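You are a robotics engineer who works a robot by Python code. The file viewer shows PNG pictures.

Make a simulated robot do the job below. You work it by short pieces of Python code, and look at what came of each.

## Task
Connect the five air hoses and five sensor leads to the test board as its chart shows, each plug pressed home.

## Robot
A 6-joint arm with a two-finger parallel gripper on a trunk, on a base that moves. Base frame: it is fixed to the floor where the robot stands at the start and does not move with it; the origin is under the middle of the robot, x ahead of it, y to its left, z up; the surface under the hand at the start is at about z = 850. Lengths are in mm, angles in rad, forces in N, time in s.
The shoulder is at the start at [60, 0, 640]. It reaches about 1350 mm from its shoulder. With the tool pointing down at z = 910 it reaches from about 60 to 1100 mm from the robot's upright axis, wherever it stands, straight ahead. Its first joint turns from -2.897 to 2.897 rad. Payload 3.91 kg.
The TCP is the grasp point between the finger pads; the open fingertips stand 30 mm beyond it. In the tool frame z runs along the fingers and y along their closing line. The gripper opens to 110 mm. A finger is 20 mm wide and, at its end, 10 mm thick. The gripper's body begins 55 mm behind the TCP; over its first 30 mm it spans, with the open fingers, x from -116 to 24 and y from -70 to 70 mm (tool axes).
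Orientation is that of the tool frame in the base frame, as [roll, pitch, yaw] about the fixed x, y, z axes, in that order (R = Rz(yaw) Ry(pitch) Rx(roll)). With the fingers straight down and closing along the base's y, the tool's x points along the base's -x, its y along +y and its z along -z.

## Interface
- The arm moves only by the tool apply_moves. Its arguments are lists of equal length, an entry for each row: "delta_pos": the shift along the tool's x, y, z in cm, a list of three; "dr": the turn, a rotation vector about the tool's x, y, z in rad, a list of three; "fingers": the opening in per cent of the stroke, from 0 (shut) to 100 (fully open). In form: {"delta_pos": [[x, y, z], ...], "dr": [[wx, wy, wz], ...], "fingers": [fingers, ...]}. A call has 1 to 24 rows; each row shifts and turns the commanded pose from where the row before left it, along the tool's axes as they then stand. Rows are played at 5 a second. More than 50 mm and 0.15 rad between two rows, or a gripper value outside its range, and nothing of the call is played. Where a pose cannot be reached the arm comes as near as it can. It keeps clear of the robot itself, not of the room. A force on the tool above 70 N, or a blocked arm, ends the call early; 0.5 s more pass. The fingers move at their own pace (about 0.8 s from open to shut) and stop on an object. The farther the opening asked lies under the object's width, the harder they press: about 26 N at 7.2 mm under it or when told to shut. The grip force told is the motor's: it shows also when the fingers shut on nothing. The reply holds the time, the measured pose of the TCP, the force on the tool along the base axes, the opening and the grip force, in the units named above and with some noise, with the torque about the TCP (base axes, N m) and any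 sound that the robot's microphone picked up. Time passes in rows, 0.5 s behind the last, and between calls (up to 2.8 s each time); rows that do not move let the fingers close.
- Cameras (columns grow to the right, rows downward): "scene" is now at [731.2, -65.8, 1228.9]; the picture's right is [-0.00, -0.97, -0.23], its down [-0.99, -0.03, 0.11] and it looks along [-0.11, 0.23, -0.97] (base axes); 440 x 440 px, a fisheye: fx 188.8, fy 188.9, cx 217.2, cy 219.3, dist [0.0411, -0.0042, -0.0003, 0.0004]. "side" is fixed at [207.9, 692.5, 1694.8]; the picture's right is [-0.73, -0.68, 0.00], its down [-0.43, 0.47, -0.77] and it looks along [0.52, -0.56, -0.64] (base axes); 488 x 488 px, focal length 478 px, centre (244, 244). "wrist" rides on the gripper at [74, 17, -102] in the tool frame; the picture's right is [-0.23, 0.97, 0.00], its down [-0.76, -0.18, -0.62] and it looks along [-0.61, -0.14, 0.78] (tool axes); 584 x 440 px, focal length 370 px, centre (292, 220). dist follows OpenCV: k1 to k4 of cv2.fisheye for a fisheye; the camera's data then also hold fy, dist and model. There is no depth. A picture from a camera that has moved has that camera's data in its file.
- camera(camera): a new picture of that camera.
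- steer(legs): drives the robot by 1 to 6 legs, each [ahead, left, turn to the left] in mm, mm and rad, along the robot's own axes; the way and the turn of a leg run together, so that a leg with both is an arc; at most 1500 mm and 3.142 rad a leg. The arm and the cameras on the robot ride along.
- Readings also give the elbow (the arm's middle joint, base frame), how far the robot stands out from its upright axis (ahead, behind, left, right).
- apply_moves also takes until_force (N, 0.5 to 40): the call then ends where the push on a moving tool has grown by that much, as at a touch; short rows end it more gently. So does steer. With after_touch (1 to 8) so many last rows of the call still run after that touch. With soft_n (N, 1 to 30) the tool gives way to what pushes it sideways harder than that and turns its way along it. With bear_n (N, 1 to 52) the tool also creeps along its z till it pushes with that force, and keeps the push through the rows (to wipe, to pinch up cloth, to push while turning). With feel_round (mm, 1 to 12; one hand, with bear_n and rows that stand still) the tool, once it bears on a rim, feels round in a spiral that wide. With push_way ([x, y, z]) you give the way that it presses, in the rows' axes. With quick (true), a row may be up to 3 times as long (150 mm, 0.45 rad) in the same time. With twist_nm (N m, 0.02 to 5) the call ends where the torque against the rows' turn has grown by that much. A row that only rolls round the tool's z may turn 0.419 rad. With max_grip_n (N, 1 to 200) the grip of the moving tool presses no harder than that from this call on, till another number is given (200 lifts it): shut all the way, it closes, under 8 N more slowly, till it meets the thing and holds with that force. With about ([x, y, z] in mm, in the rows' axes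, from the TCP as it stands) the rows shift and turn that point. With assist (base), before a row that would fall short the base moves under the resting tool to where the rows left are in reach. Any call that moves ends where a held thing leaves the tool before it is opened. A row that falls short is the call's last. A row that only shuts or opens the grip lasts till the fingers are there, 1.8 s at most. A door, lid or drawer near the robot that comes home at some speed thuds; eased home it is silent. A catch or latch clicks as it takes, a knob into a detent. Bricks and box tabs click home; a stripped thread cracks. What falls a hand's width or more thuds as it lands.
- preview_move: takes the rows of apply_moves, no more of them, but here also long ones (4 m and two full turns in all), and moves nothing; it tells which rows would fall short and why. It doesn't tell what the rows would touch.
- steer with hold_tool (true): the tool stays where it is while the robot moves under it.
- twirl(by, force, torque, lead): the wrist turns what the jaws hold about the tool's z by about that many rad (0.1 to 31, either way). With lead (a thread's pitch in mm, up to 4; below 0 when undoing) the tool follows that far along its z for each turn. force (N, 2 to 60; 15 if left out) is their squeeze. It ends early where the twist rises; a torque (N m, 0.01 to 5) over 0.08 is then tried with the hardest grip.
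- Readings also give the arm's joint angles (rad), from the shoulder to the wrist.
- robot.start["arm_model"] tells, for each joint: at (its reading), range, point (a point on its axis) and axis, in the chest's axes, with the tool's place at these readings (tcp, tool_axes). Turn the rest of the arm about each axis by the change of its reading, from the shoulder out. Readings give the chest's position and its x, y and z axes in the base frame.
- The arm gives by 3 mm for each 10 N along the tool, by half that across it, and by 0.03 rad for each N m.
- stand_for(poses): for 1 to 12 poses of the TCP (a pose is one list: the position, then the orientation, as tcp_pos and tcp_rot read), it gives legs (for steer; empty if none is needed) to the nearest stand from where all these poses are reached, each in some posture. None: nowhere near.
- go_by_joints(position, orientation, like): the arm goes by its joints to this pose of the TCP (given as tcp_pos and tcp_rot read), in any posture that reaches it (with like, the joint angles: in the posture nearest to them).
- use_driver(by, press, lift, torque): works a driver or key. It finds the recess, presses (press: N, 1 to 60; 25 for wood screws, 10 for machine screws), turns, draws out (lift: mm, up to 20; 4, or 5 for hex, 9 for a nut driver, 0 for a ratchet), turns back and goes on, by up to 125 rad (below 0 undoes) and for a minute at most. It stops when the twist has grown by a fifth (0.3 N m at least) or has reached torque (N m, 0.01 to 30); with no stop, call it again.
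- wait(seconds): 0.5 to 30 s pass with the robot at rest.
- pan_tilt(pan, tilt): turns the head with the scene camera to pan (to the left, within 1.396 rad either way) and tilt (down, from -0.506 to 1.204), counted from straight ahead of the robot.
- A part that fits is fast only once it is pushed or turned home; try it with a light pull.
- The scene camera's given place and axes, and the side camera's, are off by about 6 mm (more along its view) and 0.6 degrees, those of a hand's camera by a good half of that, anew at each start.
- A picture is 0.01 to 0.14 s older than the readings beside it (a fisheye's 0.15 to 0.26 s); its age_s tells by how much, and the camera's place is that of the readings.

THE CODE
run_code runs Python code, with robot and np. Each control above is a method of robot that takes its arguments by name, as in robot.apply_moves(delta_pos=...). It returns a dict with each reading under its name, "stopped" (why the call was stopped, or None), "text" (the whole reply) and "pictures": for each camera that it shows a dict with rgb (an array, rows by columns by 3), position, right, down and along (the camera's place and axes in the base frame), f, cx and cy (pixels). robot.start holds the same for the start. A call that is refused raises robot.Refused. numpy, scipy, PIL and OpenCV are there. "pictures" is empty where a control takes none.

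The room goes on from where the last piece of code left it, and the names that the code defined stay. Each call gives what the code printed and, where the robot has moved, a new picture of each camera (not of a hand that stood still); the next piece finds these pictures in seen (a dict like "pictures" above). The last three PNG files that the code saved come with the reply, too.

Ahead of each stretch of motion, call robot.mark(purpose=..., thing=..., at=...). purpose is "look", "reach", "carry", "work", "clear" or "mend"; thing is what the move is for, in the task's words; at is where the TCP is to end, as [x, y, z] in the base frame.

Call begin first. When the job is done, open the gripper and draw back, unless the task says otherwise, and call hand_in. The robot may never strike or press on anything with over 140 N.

Request:
begin()

```text
The code runs in /workdir/runs/start0.
time_s: 0.0
tcp_pos: [631.6, -88.4, 1194.7]
tcp_rot: [3.14, -0.003, -3.141]
ft_force: [0.0, -0.9, -0.1]
moment: [-0.01, 0.03, 0.0]
grip_width: 109.9
finger_force: 0.0
joint angles: [0.154, 0.01, 0.0, 1.332, 0.0, 1.798, -0.154]
elbow: [111.7, -8.1, 1231.9]
robot x, y, heading: [0.9, 1.6, 0.001]
stands out: [754.0, 305.0, 305.0, 305.0]
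chest position: [60.4, -0.5, 639.2]
chest axes: [[1.0, 0.0, -0.003], [0.0, 1.0, 0.0003], [0.003, -0.0003, 1.0]]
head pan, tilt: [0.234, 0.108]
at 0 s; pictures: scene, wrist, side
```

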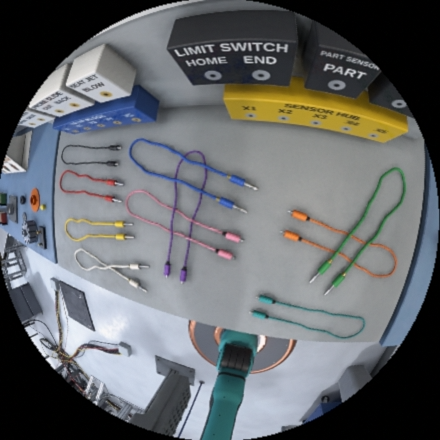

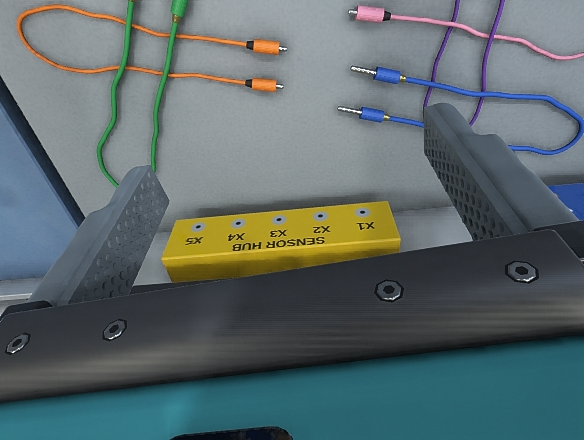

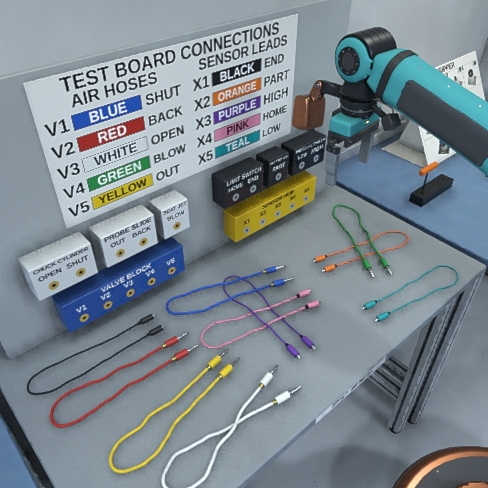

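```python
import numpy as np, cv2, json
from PIL import Image
print(robot.start.keys())
for k,v in robot.start.items():
    if k not in ('pictures',): print(k, v)
for n,p in robot.start['pictures'].items():
    print(n,{k:v for k,v in p.items() if k!='rgb'})
    im=Image.fromarray(p['rgb']); im=im.resize((im.width*3,im.height*3),Image.LANCZOS); im.save(f'{n}0.png')
print([m for m in dir(robot) if not m.startswith('_')])
```

```text
dict_keys(['stopped', 'text', 'time_s', 'tcp_pos', 'tcp_rot', 'ft_force', 'moment', 'grip_width', 'finger_force', 'joint angles', 'elbow', 'robot x, y, heading', 'stands out', 'chest position', 'chest axes', 'head pan, tilt', 'pictures', 'arm_model'])
stopped None
text time_s: 0.0
tcp_pos: [631.6, -88.4, 1194.7]
tcp_rot: [3.14, -0.003, -3.141]
ft_force: [0.0, -0.9, -0.1]
moment: [-0.01, 0.03, 0.0]
grip_width: 109.9
finger_force: 0.0
joint angles: [0.154, 0.01, 0.0, 1.332, 0.0, 1.798, -0.154]
elbow: [111.7, -8.1, 1231.9]
robot x, y, heading: [0.9, 1.6, 0.001]
stands out: [754.0, 305.0, 305.0, 305.0]
chest position: [60.4, -0.5, 639.2]
chest axes: [[1.0, 0.0, -0.003], [0.0, 1.0, 0.0003], [0.003, -0.0003, 1.0]]
head pan, tilt: [0.234, 0.108]
time_s 0.0
tcp_pos [631.6, -88.4, 1194.7]
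tcp_rot [3.14, -0.003, -3.141]
ft_force [0.0, -0.9, -0.1]
moment [-0.01, 0.03, 0.0]
grip_width 109.9
finger_force 0.0
joint angles [0.154, 0.01, 0.0, 1.332, 0.0, 1.798, -0.154]
elbow [111.7, -8.1, 1231.9]
robot x, y, heading [0.9, 1.6, 0.001]
stands out [754.0, 305.0, 305.0, 305.0]
chest position [60.4, -0.5, 639.2]
chest axes [[1.0, 0.0, -0.003], [0.0, 1.0, 0.0003], [0.003, -0.0003, 1.0]]
head pan, tilt [0.234, 0.108]
arm_model {'at': [0.15394, 0.01012, 0.0, 1.33116, 0.00017, 1.79839, -0.15376], 'range': [[-2.86234, 2.86234], [-1.46608, 2.05949], [0.0, 0.0], [0.03491, 2.56563], [-2.86234, 2.86234], [-2.00713, 2.00713], [-3.00197, 3.00197]], 'point': [[-1.5, 0.2, -149.3], [-1.9, 0.2, 0.7], [-0.6, 0.0, 178.5], [48.0, -7.6, 593.1], [205.9, -32.1, 678.5], [563.7, -87.6, 764.2], [564.0, -87.7, 694.2]], 'axis': [[0.003, -0.0003, -1.0], [0.1532, 0.9882, 0.0001], [0.0, 0.0, 0.0], [0.1532, 0.9882, 0.0001], [0.9616, -0.1492, 0.2304], [0.1532, 0.9882, 0.0004], [0.0049, -0.0004, -1.0]], 'slides': [False, False, False, False, False, False, False], 'tcp': [564.7, -87.7, 559.2], 'tool_axes': [[-1.0, 0.0001, -0.0049], [0.0001, 1.0, -0.0004], [0.0049, -0.0004, -1.0]]}
scene {'position': array([ 731.2,  -65.8, 1228.9]), 'right': array([-3.000e-04, -9.729e-01, -2.313e-01]), 'down': array([-0.994 , -0.025 ,  0.1064]), 'along': array([-0.1093,  0.23  , -0.967 ]), 'f': 188.8, 'cx': 217.2, 'cy': 219.3, 'fy': 188.9, 'dist': array([ 0.0411, -0.0042, -0.0003,  0.0004]), 'model': 'fisheye', 'age_s': 0.191}
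wrist {'position': array([ 557.9,  -70.1, 1297.6]), 'right': array([2.281e-01, 9.736e-01, 4.000e-04]), 'down': array([ 0.7622, -0.1788,  0.6221]), 'along': array([ 0.6058, -0.1416, -0.7829]), 'f': 369.9, 'cx': 292.0, 'cy': 220.0, 'age_s': 0.052}
side {'position': array([ 207.9,  692.5, 1694.8]), 'right': array([-0.7336, -0.6796,  0.    ]), 'down': array([-0.435 ,  0.4695, -0.7683]), 'along': array([ 0.5222, -0.5636, -0.6401]), 'f': 478.0, 'cx': 244.0, 'cy': 244.0, 'age_s': 0.05}
['Refused', 'start']
at 0 s; pictures: scene0.png, wrist0.png, side0.png
```

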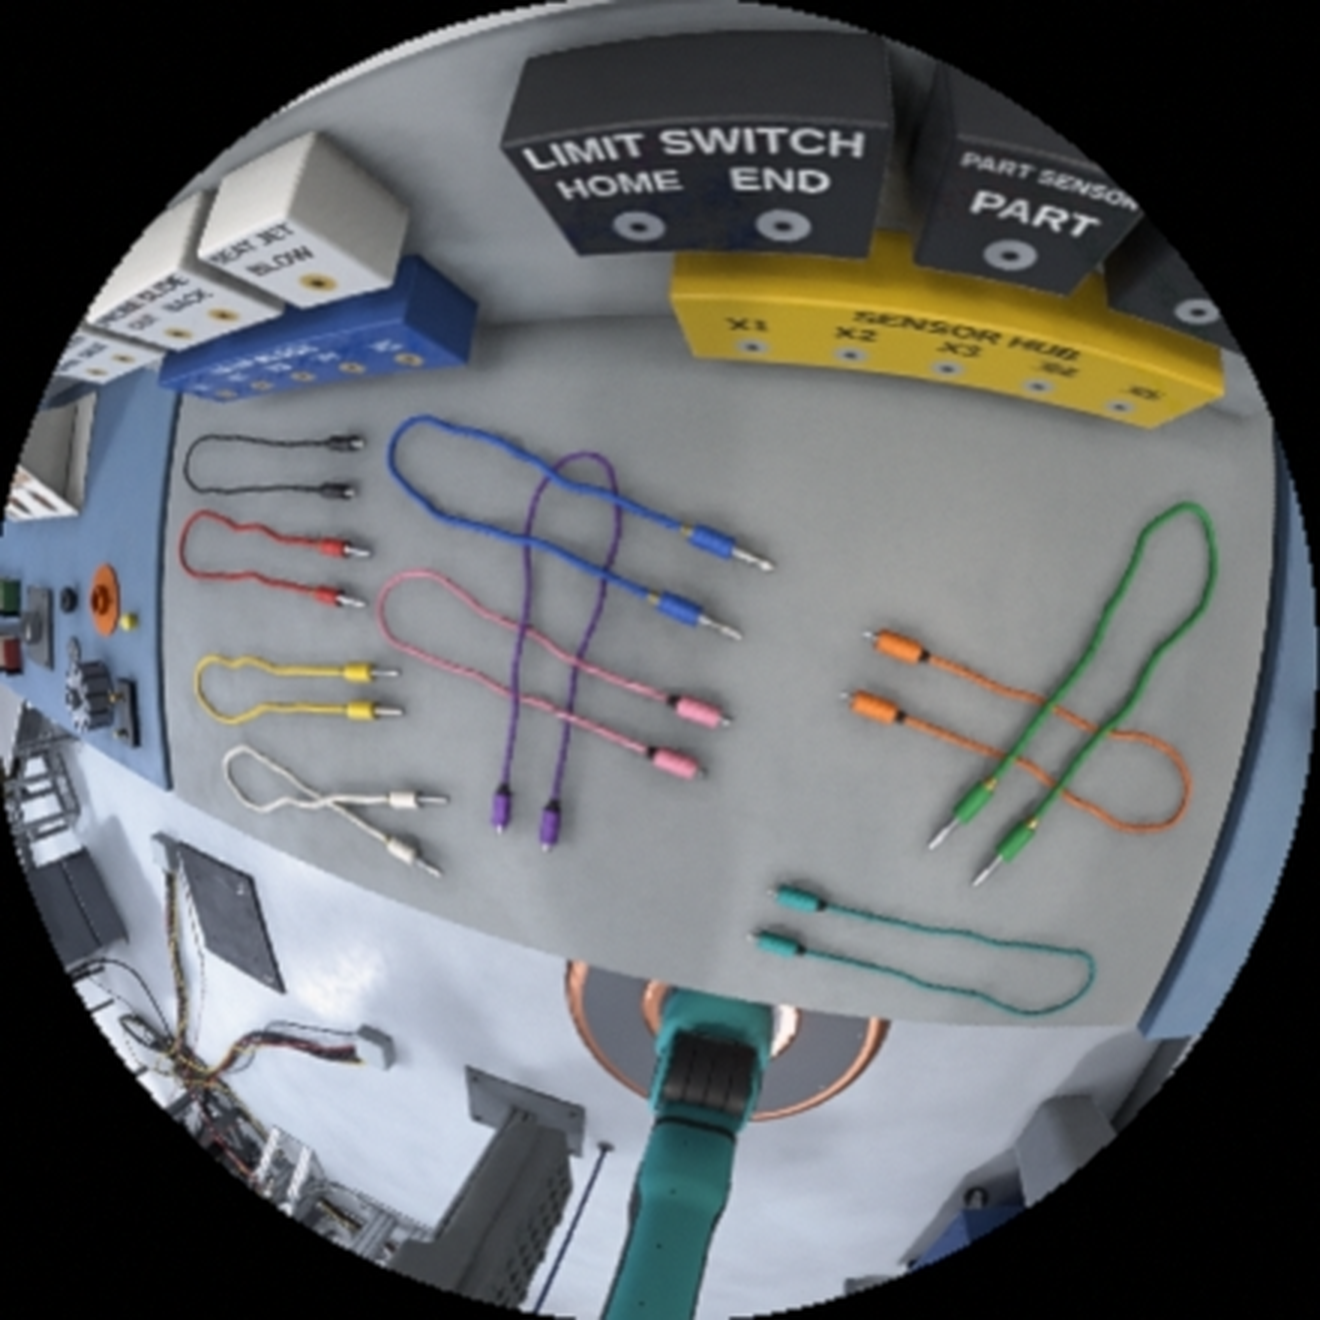

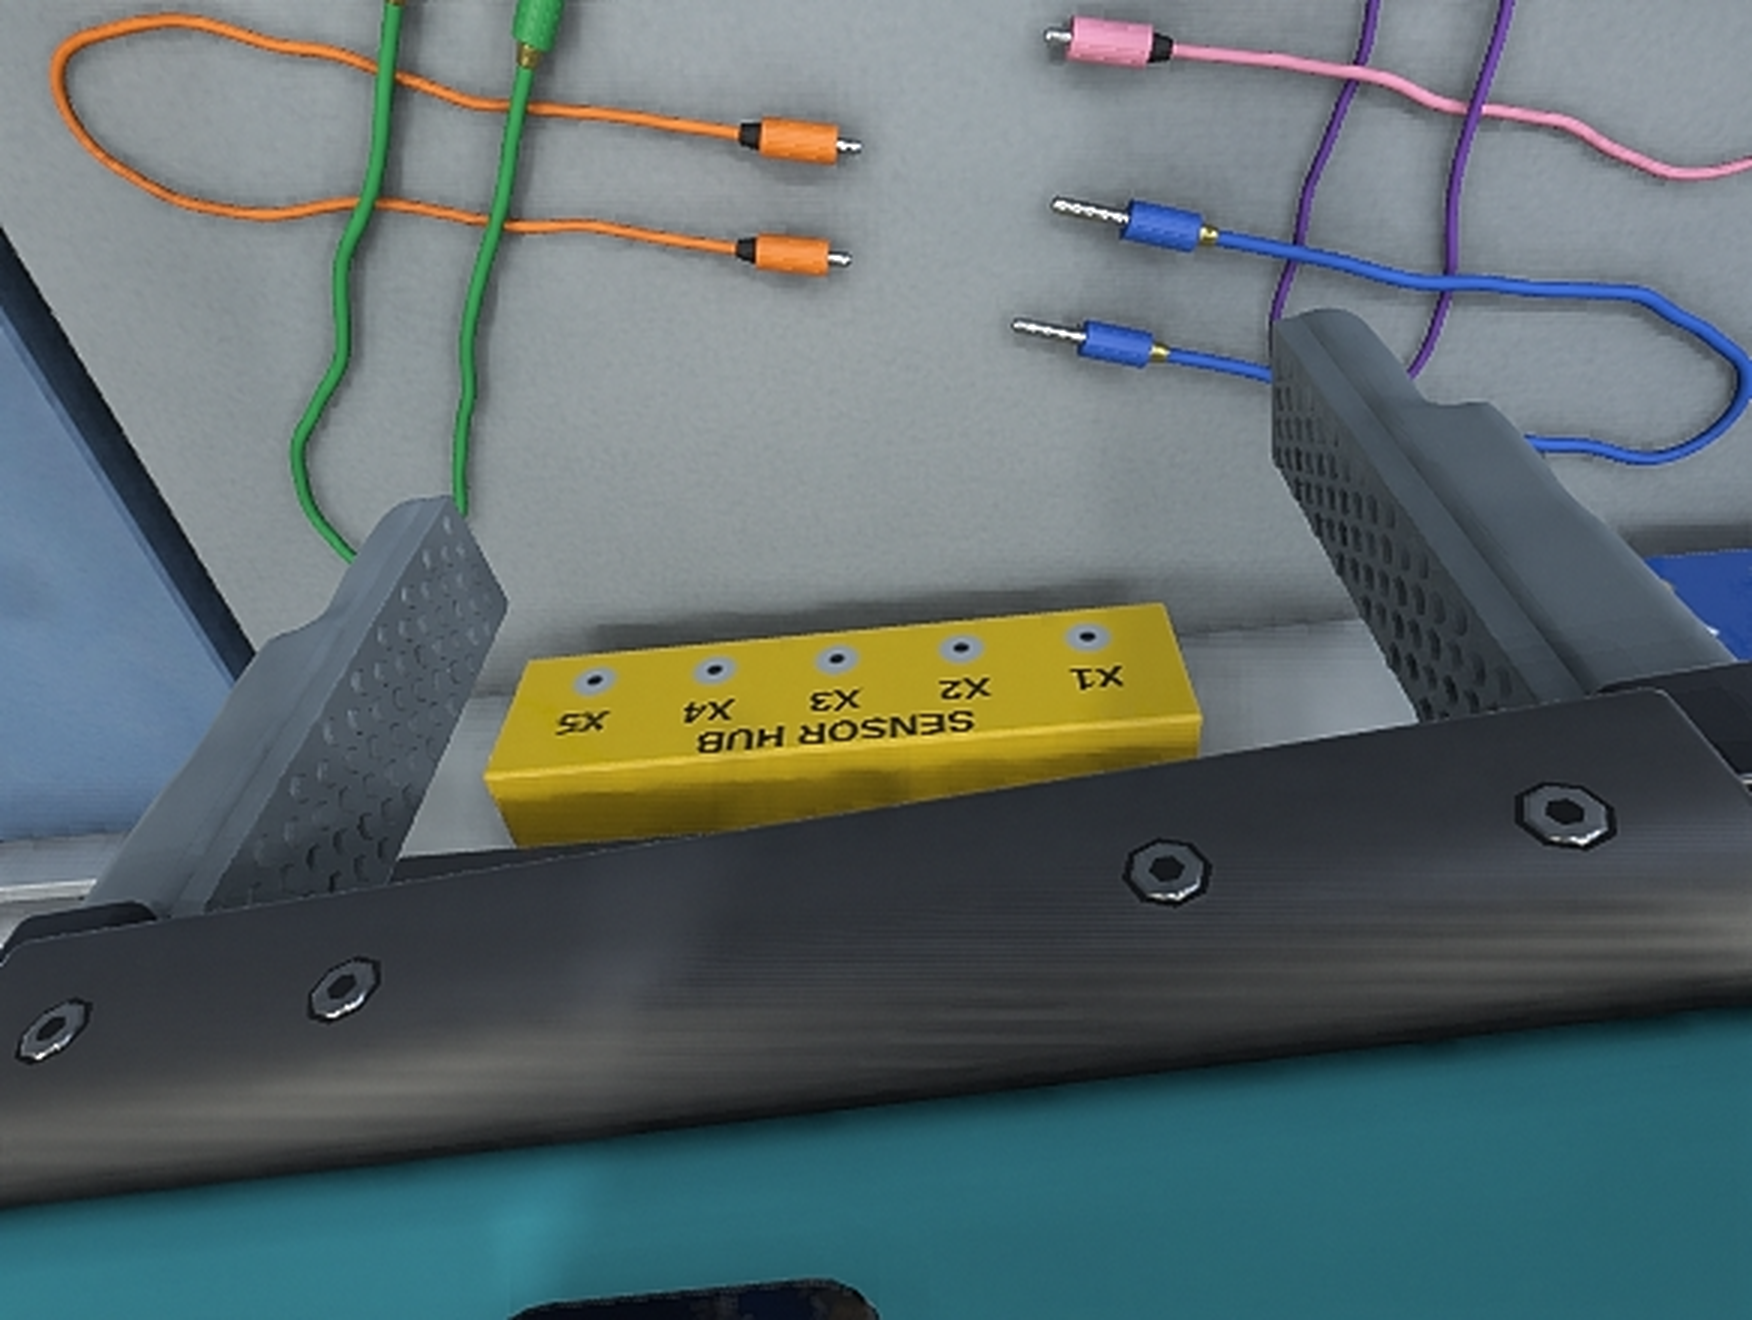

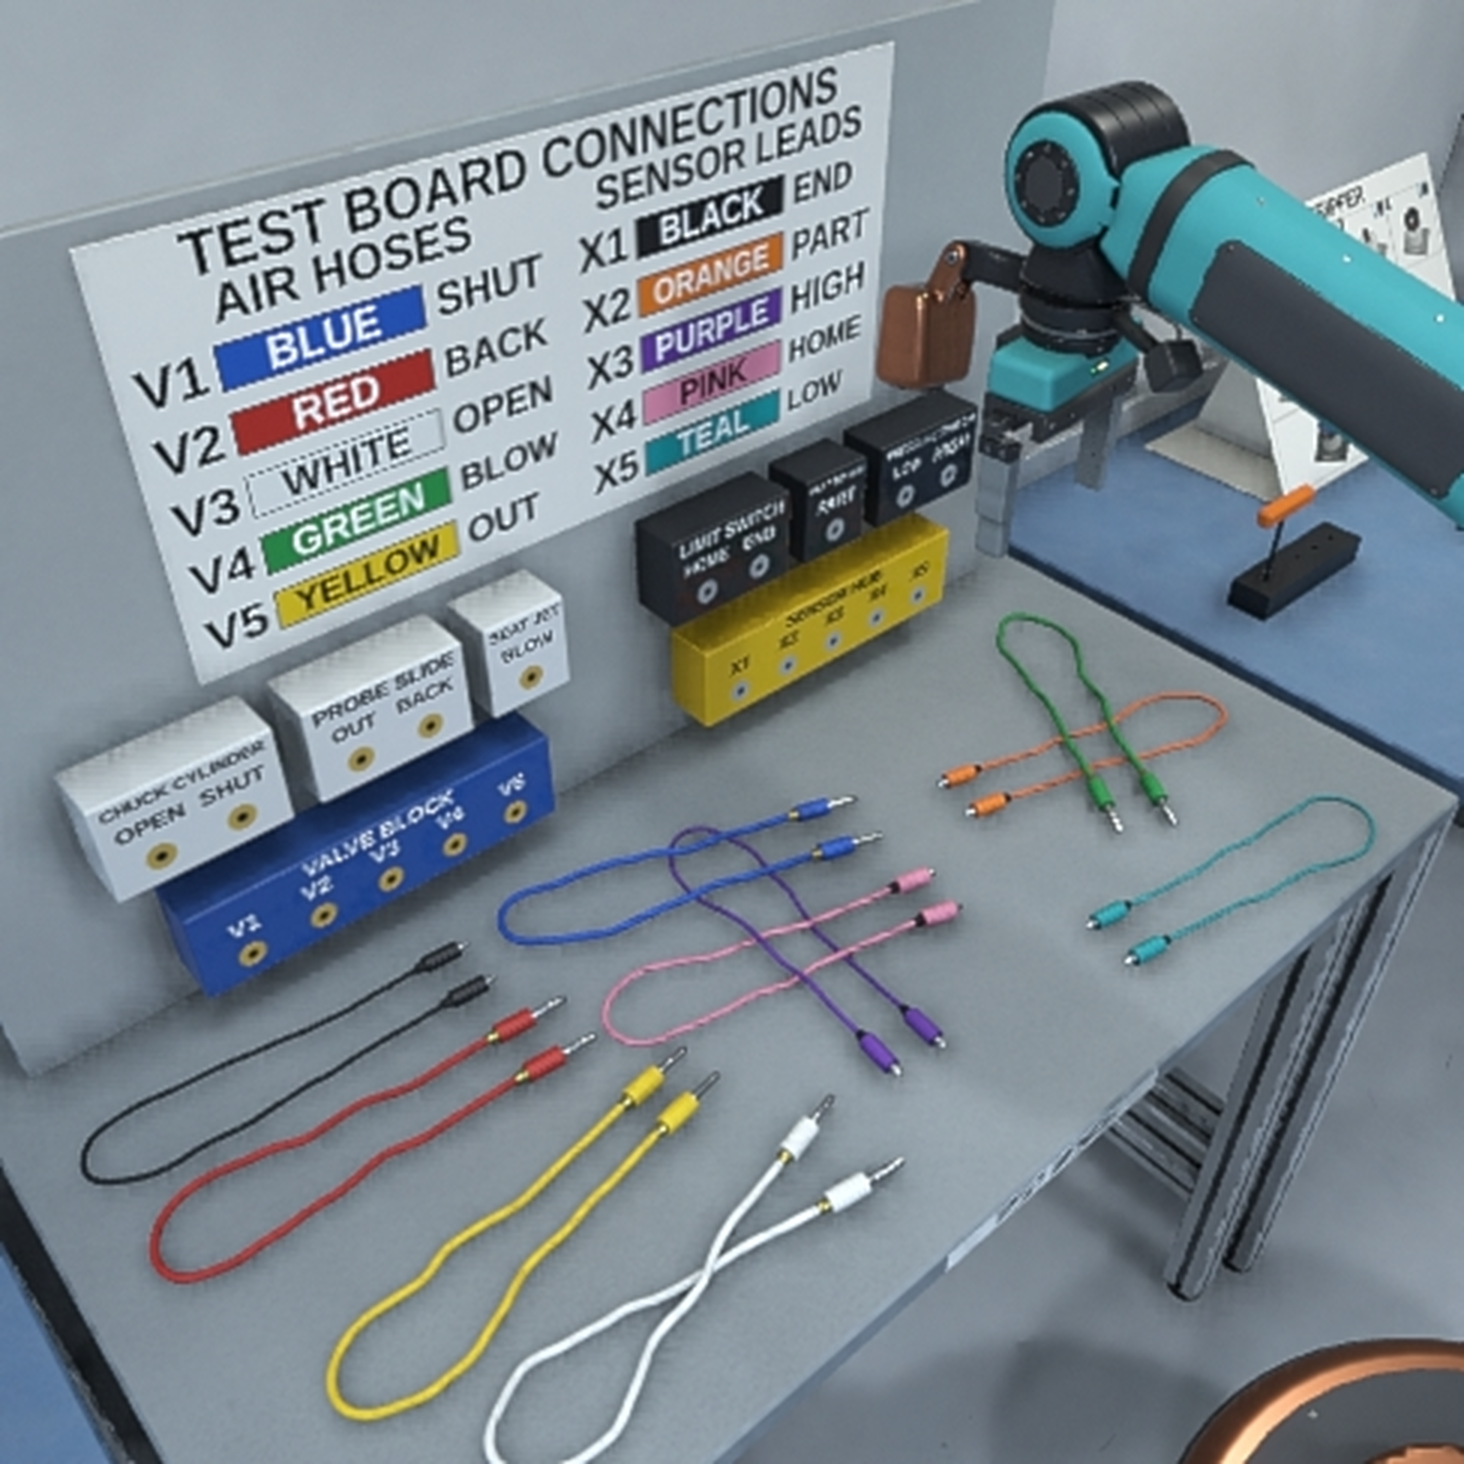

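```python
from scipy.spatial.transform import Rotation as Rot
from scipy.optimize import least_squares
np.set_printoptions(precision=2,suppress=True,linewidth=160)
def camR(p): 
    M=np.array([p['right'],p['down'],p['along']],float).T
    U,_,V=np.linalg.svd(M); return U@V
def proj(p,X):
    X=np.atleast_2d(np.array(X,float)); c=(X-p['position'])@camR(p)
    if p.get('model')=='fisheye':
        r=np.hypot(c[:,0],c[:,1]); th=np.arctan2(r,c[:,2]); k=p['dist']
        td=th*(1+k[0]*th**2+k[1]*th**4+k[2]*th**6+k[3]*th**8); s=td/np.maximum(r,1e-9)
        return np.c_[p['cx']+p['f']*s*c[:,0],p['cy']+p['fy']*s*c[:,1]]
    return np.c_[p['cx']+p['f']*c[:,0]/c[:,2],p['cy']+p['f']*c[:,1]/c[:,2]]
def ray(p,uv):
    u,v=uv
    if p.get('model')=='fisheye':
        a=(u-p['cx'])/p['f']; b=(v-p['cy'])/p['fy']; td=np.hypot(a,b); th=td; k=p['dist']
        for i in range(20): th=td/(1+k[0]*th**2+k[1]*th**4+k[2]*th**6+k[3]*th**8)
        d=np.array([a/td*np.sin(th),b/td*np.sin(th),np.cos(th)])
    else:
        d=np.array([(u-p['cx'])/p['f'],(v-p['cy'])/p['f'],1]); d/=np.linalg.norm(d)
    return camR(p)@d
def tri(obs):
    A=np.zeros((3,3)); b=np.zeros(3)
    for p,uv in obs:
        d=ray(p,uv); M=np.eye(3)-np.outer(d,d); A+=M; b+=M@p['position']
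    X=np.linalg.solve(A,b)
    return X,[np.linalg.norm(np.cross(X-p['position'],ray(p,uv))) for p,uv in obs]
def onplane(p,uv,ax,val):
    d=ray(p,uv); return p['position']+d*(val-p['position'][ax])/d[ax]
P0=robot.start['pictures']
s3=lambda u,v:(u/3,v/3)
sc,wr,sd=P0['scene'],P0['wrist'],P0['side']
pts={'X1':[(sc,(752,346)),(wr,(1087,636)),(sd,(740,690))],
'X2':[(sc,(851,355)),(wr,(961,648)),(sd,(788,665))],
'X3':[(sc,(947,369)),(wr,(837,659)),(sd,(833,640))],
'X4':[(sc,(1038,387)),(wr,(714,669)),(sd,(876,617))],
'X5':[(sc,(1120,407)),(wr,(595,680)),(sd,(918,595))],
'HOME':[(sc,(638,226)),(sd,(707,592))],'END':[(sc,(783,225)),(sd,(759,567))],'PART':[(sc,(1010,256)),(sd,(835,529))],'LOW':[(sc,(1197,311)),(sd,(906,496))],
'BLOW':[(sc,(318,283)),(sd,(531,677))],'BACK':[(sc,(224,315)),(sd,(430,725))],'OUT':[(sc,(178,334)),(sd,(361,758))],'SHUT':[(sc,(123,358)),(sd,(241,816))],'OPEN':[(sc,(97,372)),(sd,(161,856))],
'V5':[(sc,(408,359)),(sd,(515,811))],'V4':[(sc,(351,367)),(sd,(455,844))],'V3':[(sc,(303,376)),(sd,(391,878))],'V2':[(sc,(261,385)),(sd,(323,915))],'V1':[(sc,(226,394)),(sd,(252,953))],
'blueA':[(sc,(712,543)),(wr,(1117,344)),(sd,(811,809))],'blueB':[(sc,(680,609)),(wr,(1164,225)),(sd,(837,847))],
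'orA':[(sc,(898,645)),(wr,(791,255)),(sd,(960,775))],'orB':[(sc,(874,706)),(wr,(798,141)),(sd,(987,804))],
'pinkA':[(sc,(699,712)),(wr,(1111,41)),(sd,(912,880))],
'limTL':[(sc,(503,143)),(sd,(670,549))],'limTR':[(sc,(893,122)),(sd,(789,496))],'limBL':[(sc,(580,254)),(sd,(673,628))],'limBackTL':[(sc,(528,58)),(sd,(636,521))],
'hubTL':[(sc,(671,293)),(wr,(1201,716)),(sd,(706,655))],'hubBL':[(sc,(692,358)),(wr,(1163,604)),(sd,(706,727))],'hubTR':[(sc,(1222,392)),(wr,(486,775)),(sd,(948,531))],
}
for k,o in pts.items():
    X,e=tri([(p,s3(*uv)) for p,uv in o]); print(k,X,np.round(e,1))
print(proj(sd,sc['position'])*3,proj(sd,wr['position'])*3,proj(sd,robot.start['tcp_pos'])*3)
im=Image.fromarray(sd['rgb']).crop((280,15,430,200)); im.resize((im.width*7,im.height*7),Image.LANCZOS).save('a.png')
```

```text
X1 [880.   -48.07 903.79] [2.1 7.4 5.9]
X2 [ 873.21 -105.23  903.9 ] [2.7 7.2 5.6]
X3 [ 866.05 -161.48  905.28] [3.1 7.7 6.1]
X4 [ 859.46 -218.25  905.27] [3.8 8.2 6.4]
X5 [ 852.08 -273.63  906.98] [4.7 8.5 5.8]
HOME [ 886.95  -11.86 1027.98] [1.7 1.7]
END [ 881.63  -70.11 1026.73] [1.8 1.8]
PART [ 871.69 -160.12 1027.09] [2.9 2.9]
LOW [ 860.4  -247.55 1028.5 ] [2.8 2.8]
BLOW [ 904.62  163.38 1029.49] [1.7 1.7]
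BACK [ 914.52  251.42 1029.67] [2. 2.]
OUT [ 920.08  307.99 1030.38] [2.1 2.1]
SHUT [ 930.74  398.71 1030.23] [1.8 1.8]
OPEN [ 936.55  455.28 1029.53] [1.8 1.8]
V5 [908.08 191.35 907.95] [1.7 1.7]
V4 [914.31 247.99 907.92] [1.2 1.2]
V3 [920.79 304.57 907.63] [1.5 1.5]
V2 [927.01 362.16 907.43] [1.4 1.4]
V1 [933.07 418.78 907.14] [1.8 1.8]
blueA [765.97 -15.63 855.58] [2.4 5.9 5.6]
blueB [720.95   5.89 856.46] [3.  5.8 4.2]
orA [ 699.78 -138.52  855.78] [3.3 6.3 4.1]
orB [ 659.83 -124.05  856.33] [3.3 6.2 4.7]
pinkA [652.22  -7.42 856.24] [2.8 5.1 4.3]
limTL [ 894.9    22.38 1083.11] [0.5 0.5]
limTR [ 884.73 -107.97 1079.36] [0.2 0.2]
limBL [ 893.45   21.7  1005.8 ] [2.1 2.1]
limBackTL [ 939.8    15.58 1086.46] [0.9 0.9]
hubTL [887.24 -10.91 959.76] [2.7 7.3 4.9]
hubBL [884.85  -9.29 882.45] [0.8 6.  5.7]
hubTR [ 850.01 -310.29  963.26] [4.7 8.6 5.7]
[[920.76 407.93]] [[1164.67  392.62]] [[1053.3   488.38]]
at 0 s; pictures: a.png
```

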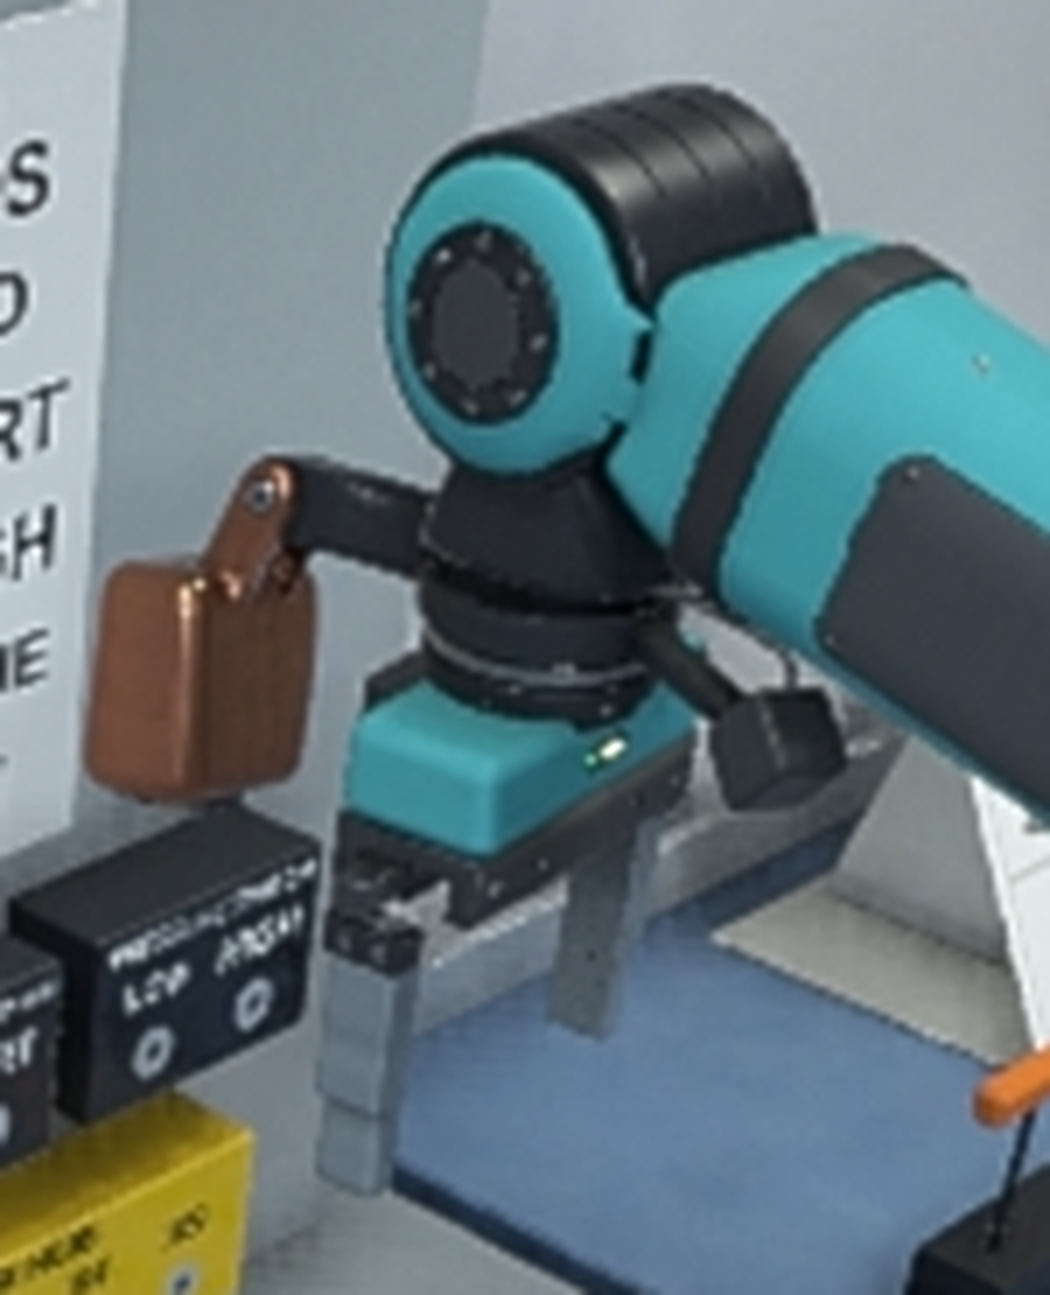

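```python
def ortho(p,z=855,x0=380,x1=1000,y0=-520,y1=720,s=1.2,grid=True):
    W=int((y1-y0)*s);H=int((x1-x0)*s)
    yy=y1-np.arange(W)/s; xx=x1-np.arange(H)/s
    Y,X=np.meshgrid(yy,xx); uv=proj(p,np.c_[X.ravel(),Y.ravel(),np.full(X.size,z)])
    c=(np.c_[X.ravel(),Y.ravel(),np.full(X.size,z)]-p['position'])@camR(p)
    uv[c[:,2]<1]=-100
    im=cv2.remap(p['rgb'],(uv[:,0]-.5).reshape(H,W).astype('f4'),(uv[:,1]-.5).reshape(H,W).astype('f4'),cv2.INTER_CUBIC)
    if grid:
        st=100 if s<3 else 20
        for x in range(int(np.ceil(x0/st)*st),int(x1),st):
            v=int((x1-x)*s); im[v,::4]=(255,255,0); cv2.putText(im,str(x),(2,v-2),0,.45,(255,255,0),1)
        for y in range(int(np.ceil(y0/st)*st),int(y1),st):
            u=int((y1-y)*s); 
            if u<W: im[::4,u]=(255,255,0); cv2.putText(im,str(y),(u+2,12),0,.45,(255,255,0),1)
    return im
Image.fromarray(ortho(sc)).save('a.png'); Image.fromarray(ortho(sd)).save('b.png')
Image.fromarray(ortho(wr,x0=620,x1=800,y0=-200,y1=80,s=5)).save('c.png')
```

```text
Traceback (most recent call last):
  File "code3", line 18, in <module>
    Image.fromarray(ortho(wr,x0=620,x1=800,y0=-200,y1=80,s=5)).save('c.png')
                    ~~~~~^^^^^^^^^^^^^^^^^^^^^^^^^^^^^^^^^^^^
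  File "code3", line 12, in ortho
    v=int((x1-x)*s); im[v,::4]=(255,255,0); cv2.putText(im,str(x),(2,v-2),0,.45,(255,255,0),1)
                     ~~^^^^^^^
IndexError: index 900 is out of bounds for axis 0 with size 900
at 0 s; pictures: a.png, b.png
```

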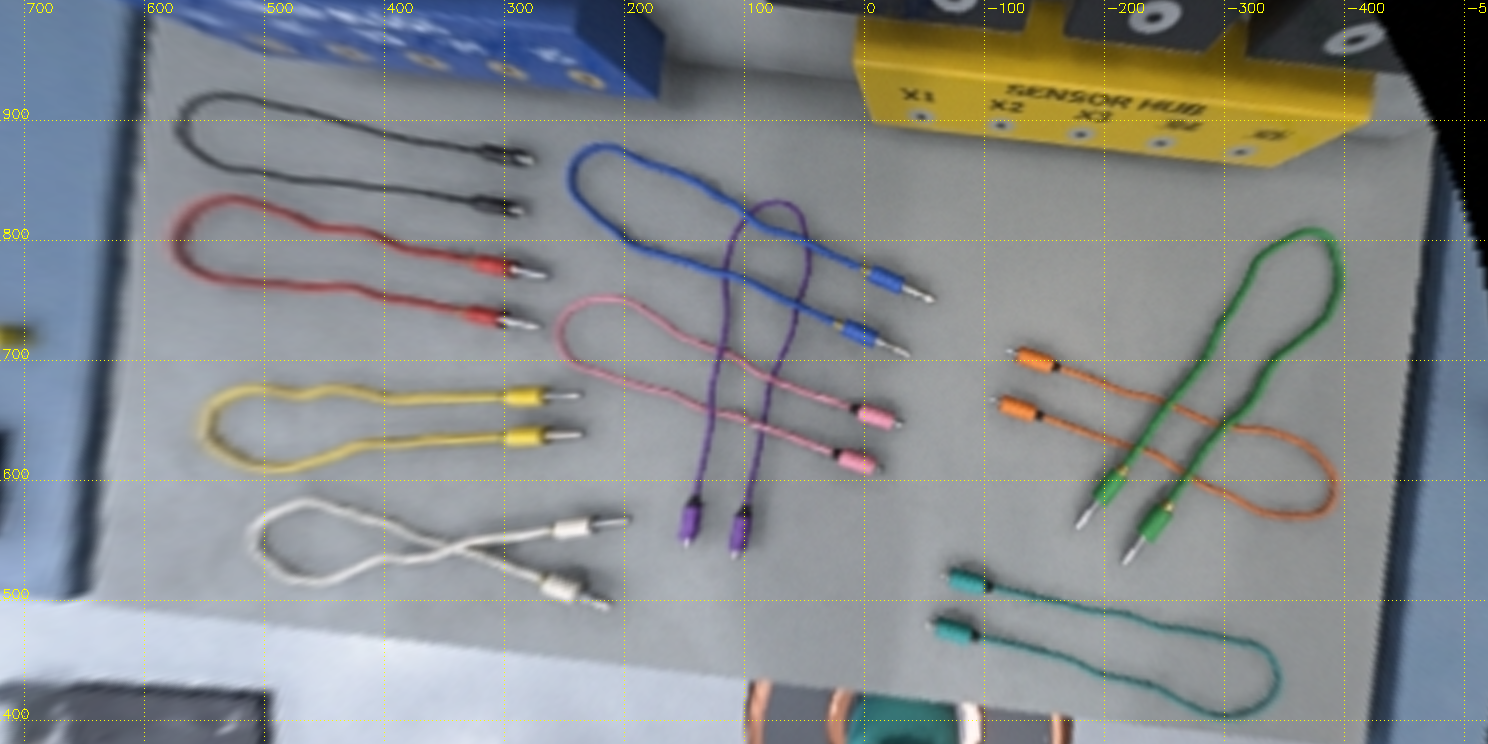

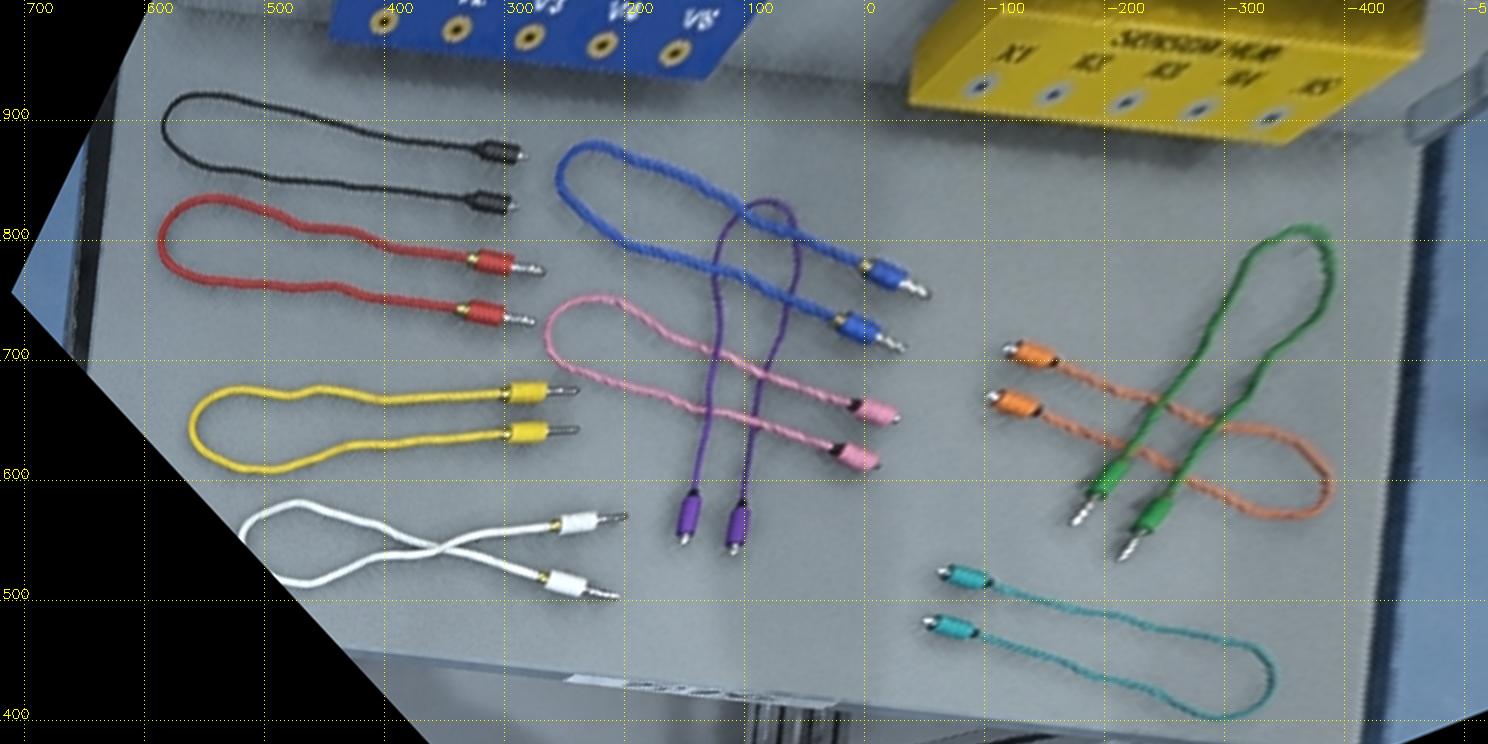

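```python
AM=robot.start['arm_model']
JI=[0,1,3,4,5,6]
def fk(q):
    R=np.eye(3); t=np.zeros(3)
    for i in JI:
        a=np.array(AM['axis'][i]); a=a/np.linalg.norm(a); p=np.array(AM['point'][i])
        Ri=Rot.from_rotvec(a*(q[i]-AM['at'][i])).as_matrix(); ti=p-Ri@p
        t=R@ti+t; R=R@Ri
    return R@np.array(AM['tcp'])+t, R@np.array(AM['tool_axes']).T
def ik(p,R,q0,chest=None):
    cp,cR=chest if chest else (np.array(ST['chest position']),np.array(ST['chest axes']).T)
    pc=cR.T@(np.array(p)-cp); Rc=cR.T@R
    def f(x):
        q=np.zeros(7); q[JI]=x; a,b=fk(q)
        return np.r_[(a-pc)/200,Rot.from_matrix(b@Rc.T).as_rotvec()]
    s=least_squares(f,np.array(q0)[JI]); q=np.zeros(7); q[JI]=s.x
    return q,np.linalg.norm(s.fun)
ST=robot.start
def rpy2R(r): return Rot.from_euler('xyz',r).as_matrix()
def R2rpy(R): return Rot.from_matrix(R).as_euler('xyz')
def toolR(az,th=45,roll=0,opt='A'):
    az,th,roll=np.radians([az,th,roll]); d=np.array([np.cos(az),np.sin(az),0]); up=np.array([0,0,1.])
    z=d*np.sin(th)-up*np.cos(th); x=-(d*np.cos(th)+up*np.sin(th))
    if opt=='B': x=-x
    R=np.c_[x,np.cross(z,x),z]
    return Rot.from_rotvec(d*roll).as_matrix()@R
print(fk(ST['joint angles']))
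def track(p0,R0,q,p1,R1,n=12,chest=None):
    rv=Rot.from_matrix(R0.T@R1).as_rotvec()
    for s in np.linspace(0,1,n+1)[1:]:
        q,e=ik(p0+(np.array(p1)-p0)*s,R0@Rot.from_rotvec(rv*s).as_matrix(),q,chest)
    return q,e
p0=np.array(ST['tcp_pos']);R0=rpy2R(ST['tcp_rot']);q0=ST['joint angles']
for n,(x,y,z,az) in dict(blackB=(830,313,858,-97),red=(780,310,858,-98),yellow=(672,282,858,-89),white=(565,240,858,-83),blue=(768,-15,858,-116),pink=(655,-8,858,-110),purple=(560,104,858,172),green=(592,-205,858,142),orange=(702,-140,858,72),teal=(520,-85,858,75),V1=(918,420,907,-6),X5=(837,-272,907,-6),OPEN=(921,457,1029,-6),HIGH=(838,-302,1029,-6)).items():
    R=toolR(az); p=np.array([x,y,z])-30*R[:,2]
    q,e=track(p0,R0,q0,p,R); print(n,q,round(e,4),robot.stand_for(poses=[list(p)+list(R2rpy(R))]).get('text'))
# hand model over the side picture
def drawbox(im,p,T,R,lo,hi,col,s,off):
    c=np.array([[x,y,z] for x in (lo[0],hi[0]) for y in (lo[1],hi[1]) for z in (lo[2],hi[2])])@R.T+T
    uv=(proj(p,c)-off)*s
    for i in range(8):
        for b in (1,2,4):
            if not i&b: cv2.line(im,tuple(uv[i].astype(int)),tuple(uv[i|b].astype(int)),col,1)
im=np.array(Image.fromarray(sd['rgb']).crop((280,15,430,200)).resize((1050,1295),Image.LANCZOS))
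for lo,hi,col in [((-24,-70,-110),(24,70,-55),(255,0,0)),((-10,55,-55),(10,65,30),(255,255,0)),((-10,-65,-55),(10,-55,30),(255,255,0)),((68,2,-129),(98,32,-99),(255,0,255)),((-125,-12,-108),(-80,42,-42),(0,255,0))]:
    drawbox(im,sd,p0,R0,lo,hi,col,7,np.array([280,15]))
Image.fromarray(im).save('a.png')
```

```text
(array([564.67, -87.77, 558.83]), array([[-1., -0.,  0.],
       [-0.,  1., -0.],
       [-0., -0., -1.]]))
blackB [-0.54  0.62  0.    1.17 -0.62  1.85  2.22] 0.0 legs: [[75.0, 75.0, 0.0]]
red [-0.57  0.54  0.    1.3  -0.59  1.83  2.28] 0.0 legs: [[75.0, 0.0, 0.0]]
yellow [-0.63  0.32  0.    1.63 -0.62  1.68  2.28] 0.0 legs: []
white [-0.69  0.13  0.    1.9  -0.64  1.61  2.28] 0.0 legs: []
blue [-0.17  0.38  0.    1.54 -0.62  1.71  2.27] 0.0 legs: []
pink [-0.22  0.19  0.    1.82 -0.64  1.62  2.27] 0.0 legs: []
purple [-0.12  0.19  0.    1.82  0.19  1.9  -2.89] 0.0 legs: [[75.0, -150.0, 0.0]]
green [ 0.43  0.28  0.    1.69  0.17  1.94 -2.91] 0.0 legs: [[0.0, -225.0, 0.0]]
orange [ 0.47  0.17  0.    1.84  0.8   1.36 -1.99] 0.0 legs: []
teal [ 0.53 -0.12  0.    2.16  0.76  1.41 -2.09] 0.0 legs: []
V1 [-0.56  0.41  0.    1.41 -0.68  0.78  1.03] 0.0 legs: []
X5 [ 0.39  0.15  0.    1.77  0.44  0.49 -0.6 ] 0.0 legs: []
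OPEN [-0.6   0.44  0.    1.14 -0.58  0.99  0.88] 0.0 legs: [[150.0, 0.0, 0.0]]
HIGH [ 0.43  0.14  0.    1.56  0.36  0.71 -0.51] 0.0 legs: []
at 0 s; pictures: scene, wrist, side, a.png
```

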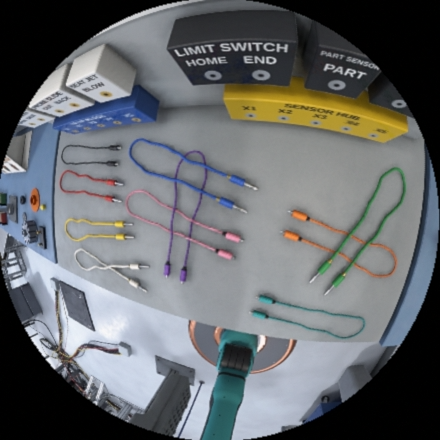

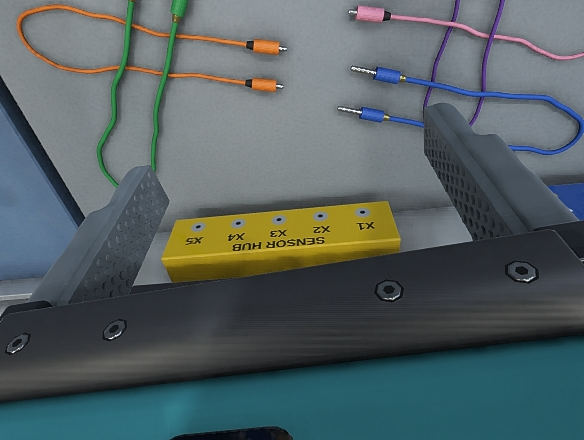

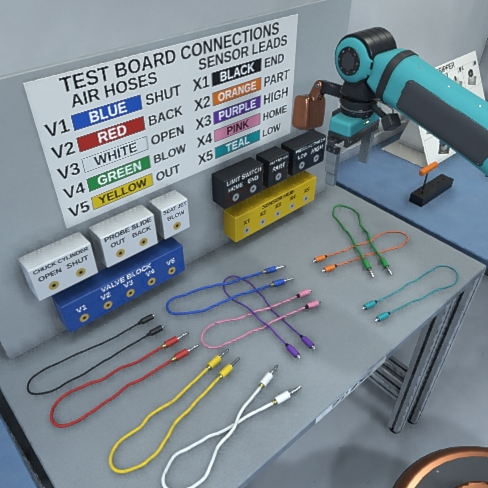

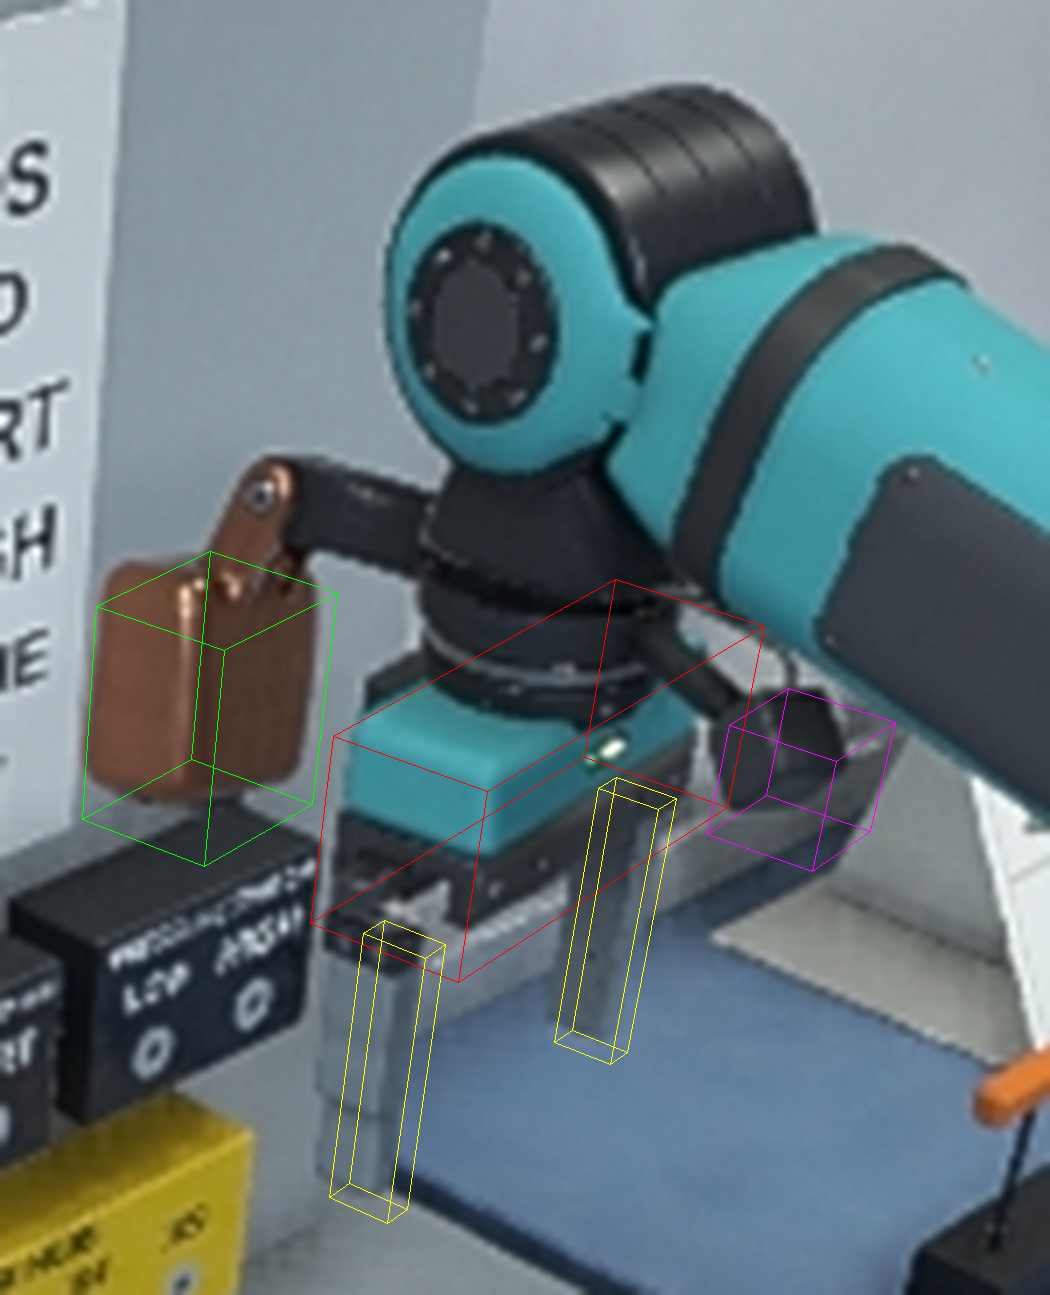

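```python
def rows_from(p,R,poses,fing):
    dp=[];dr=[]
    for (p1,R1) in poses:
        dp.append((R.T@(np.array(p1)-p)/10).tolist()); dr.append(Rot.from_matrix(R.T@R1).as_rotvec().tolist()); p,R=np.array(p1),R1
    return dict(delta_pos=dp,dr=dr,fingers=[float(f) for f in np.broadcast_to(fing,len(poses))])
def lin(p0,R0,p1,R1,n):
    rv=Rot.from_matrix(R0.T@R1).as_rotvec()
    return [(p0+(np.array(p1)-p0)*s,R0@Rot.from_rotvec(rv*s).as_matrix()) for s in np.linspace(0,1,n+1)[1:]]
for n,(x,y,z,az,th) in dict(blackB=(830,313,858,-97,45),blackA=(842,310,858,-97,45),red=(780,310,858,-98,45),blue=(768,-15,858,-116,45),purple=(560,104,858,172,45),purple40=(560,104,858,172,40),purple25=(560,140,858,172,25),green=(592,-205,858,142,45),green40=(592,-205,858,142,40),green25=(563,-243,858,142,25),OPEN=(921,457,1029,-6,45)).items():
    R=toolR(az,th); p=np.array([x,y,z])-30*R[:,2]
    r=robot.preview_move(**rows_from(p0,R0,lin(p0,R0,p,R,20),30)); print(n,r['text'])
```

```text
blackB every row is in reach
blackA every row is in reach
red every row is in reach
blue every row is in reach
purple would fall short: row 18, 19, 20 (row 18: the arm would meet the robot's body; short by 6.0 mm and 0.052 rad; no clear posture reaches the last pose from here; it does with the base 0.0 mm ahead and -200.0 to the left; it does with the tool turned by [0.105, -0.209, -0.122] rad about the base axes; with assist the robot looks for a place from which the rows are in reach)
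purple40 would fall short: row 19, 20 (row 19: the arm would meet the robot's body; short by 7.0 mm and 0.052 rad; no clear posture reaches the last pose from here; it does with the base 0.0 mm ahead and -100.0 to the left; it does with the tool turned by [0.192, -0.035, -0.175] rad about the base axes; with assist the robot looks for a place from which the rows are in reach)
purple25 every row is in reach
green would fall short: row 18, 19, 20 (row 18: the arm would meet the robot's body; short by 11.0 mm and 0.087 rad; no clear posture reaches the last pose from here; it does with the base 0.0 mm ahead and -200.0 to the left; it does with the tool turned by [-0.017, -0.227, -0.122] rad about the base axes; with assist the robot looks for a place from which the rows are in reach)
green40 would fall short: row 19, 20 (row 19: the arm would meet the robot's body; short by 14.0 mm and 0.105 rad; no clear posture reaches the last pose from here; it does with the base 0.0 mm ahead and -200.0 to the left; it does with the tool turned by [0.0, -0.227, -0.122] rad about the base axes; with assist the robot looks for a place from which the rows are in reach)
green25 every row is in reach
OPEN every row is in reach
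at 0 s; pictures: scene, wrist, side
```

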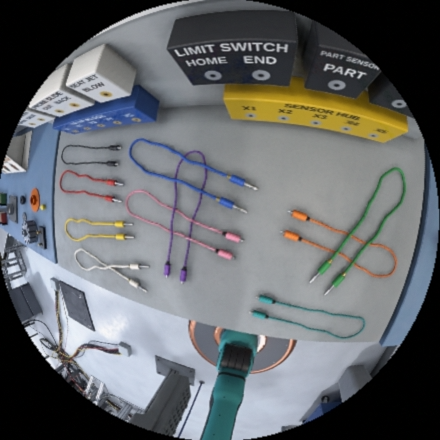

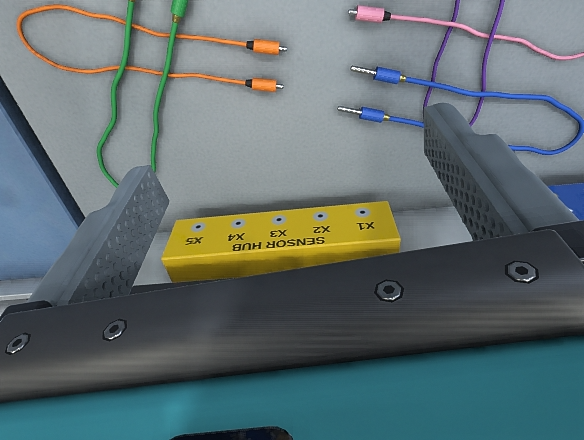

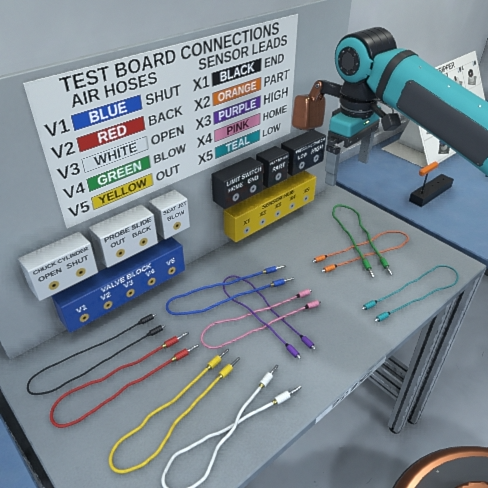

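```python
LOG={}
def snap(n=3,cams=('scene','wrist','side')):
    out={}
    for c in cams:
        ps=[robot.camera(camera=c) for i in range(n)]
        p=dict(ps[-1]['pictures'][c]); 
        p['rgb']=np.mean([a['pictures'][c]['rgb'] for a in ps],0).round().astype('u1')
        for k in ('position','right','down','along'): p[k]=np.mean([a['pictures'][c][k] for a in ps],0)
        out[c]=p
    return out,ps
o,ps=snap(); LOG['start']=o
print(ps[0]['text'],ps[0].keys())
robot.mark(purpose='look',thing='plugs between the fingers',at=list(p0))
r=robot.pan_tilt(pan=0.0,tilt=0.68); print(r['text'])
o,ps=snap(); LOG['start2']=o
for c in ('scene','wrist'):
    p=o[c]; print(c,R0.T@(p['position']-p0),(R0.T@camR(p)).T.round(4))
```

```text
taken dict_keys(['stopped', 'text', 'taken', 'pictures'])
time_s: 1.3
tcp_pos: [631.8, -88.8, 1194.5]
tcp_rot: [3.14, -0.003, -3.141]
ft_force: [-0.6, 0.1, 0.2]
moment: [0.0, -0.02, -0.01]
grip_width: 109.9
finger_force: 0.1
joint angles: [0.155, 0.01, 0.0, 1.33, 0.0, 1.799, -0.154]
elbow: [111.7, -8.1, 1231.9]
robot x, y, heading: [0.9, 1.6, 0.001]
stands out: [742.0, 305.0, 305.0, 305.0]
chest position: [60.4, -0.5, 639.2]
chest axes: [[1.0, 0.0, -0.003], [0.0, 1.0, 0.0003], [0.003, -0.0003, 1.0]]
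head pan, tilt: [0.058, 0.538]
cut short: leg 1
scene [-57.6    5.02 -34.57] [[ 0.   -1.    0.06]
 [ 0.86 -0.03 -0.51]
 [ 0.51  0.05  0.86]]
wrist [  73.7    18.11 -102.65] [[-0.23  0.97  0.  ]
 [-0.76 -0.18 -0.62]
 [-0.61 -0.14  0.78]]
at 1 s; pictures: scene, wrist, side
```

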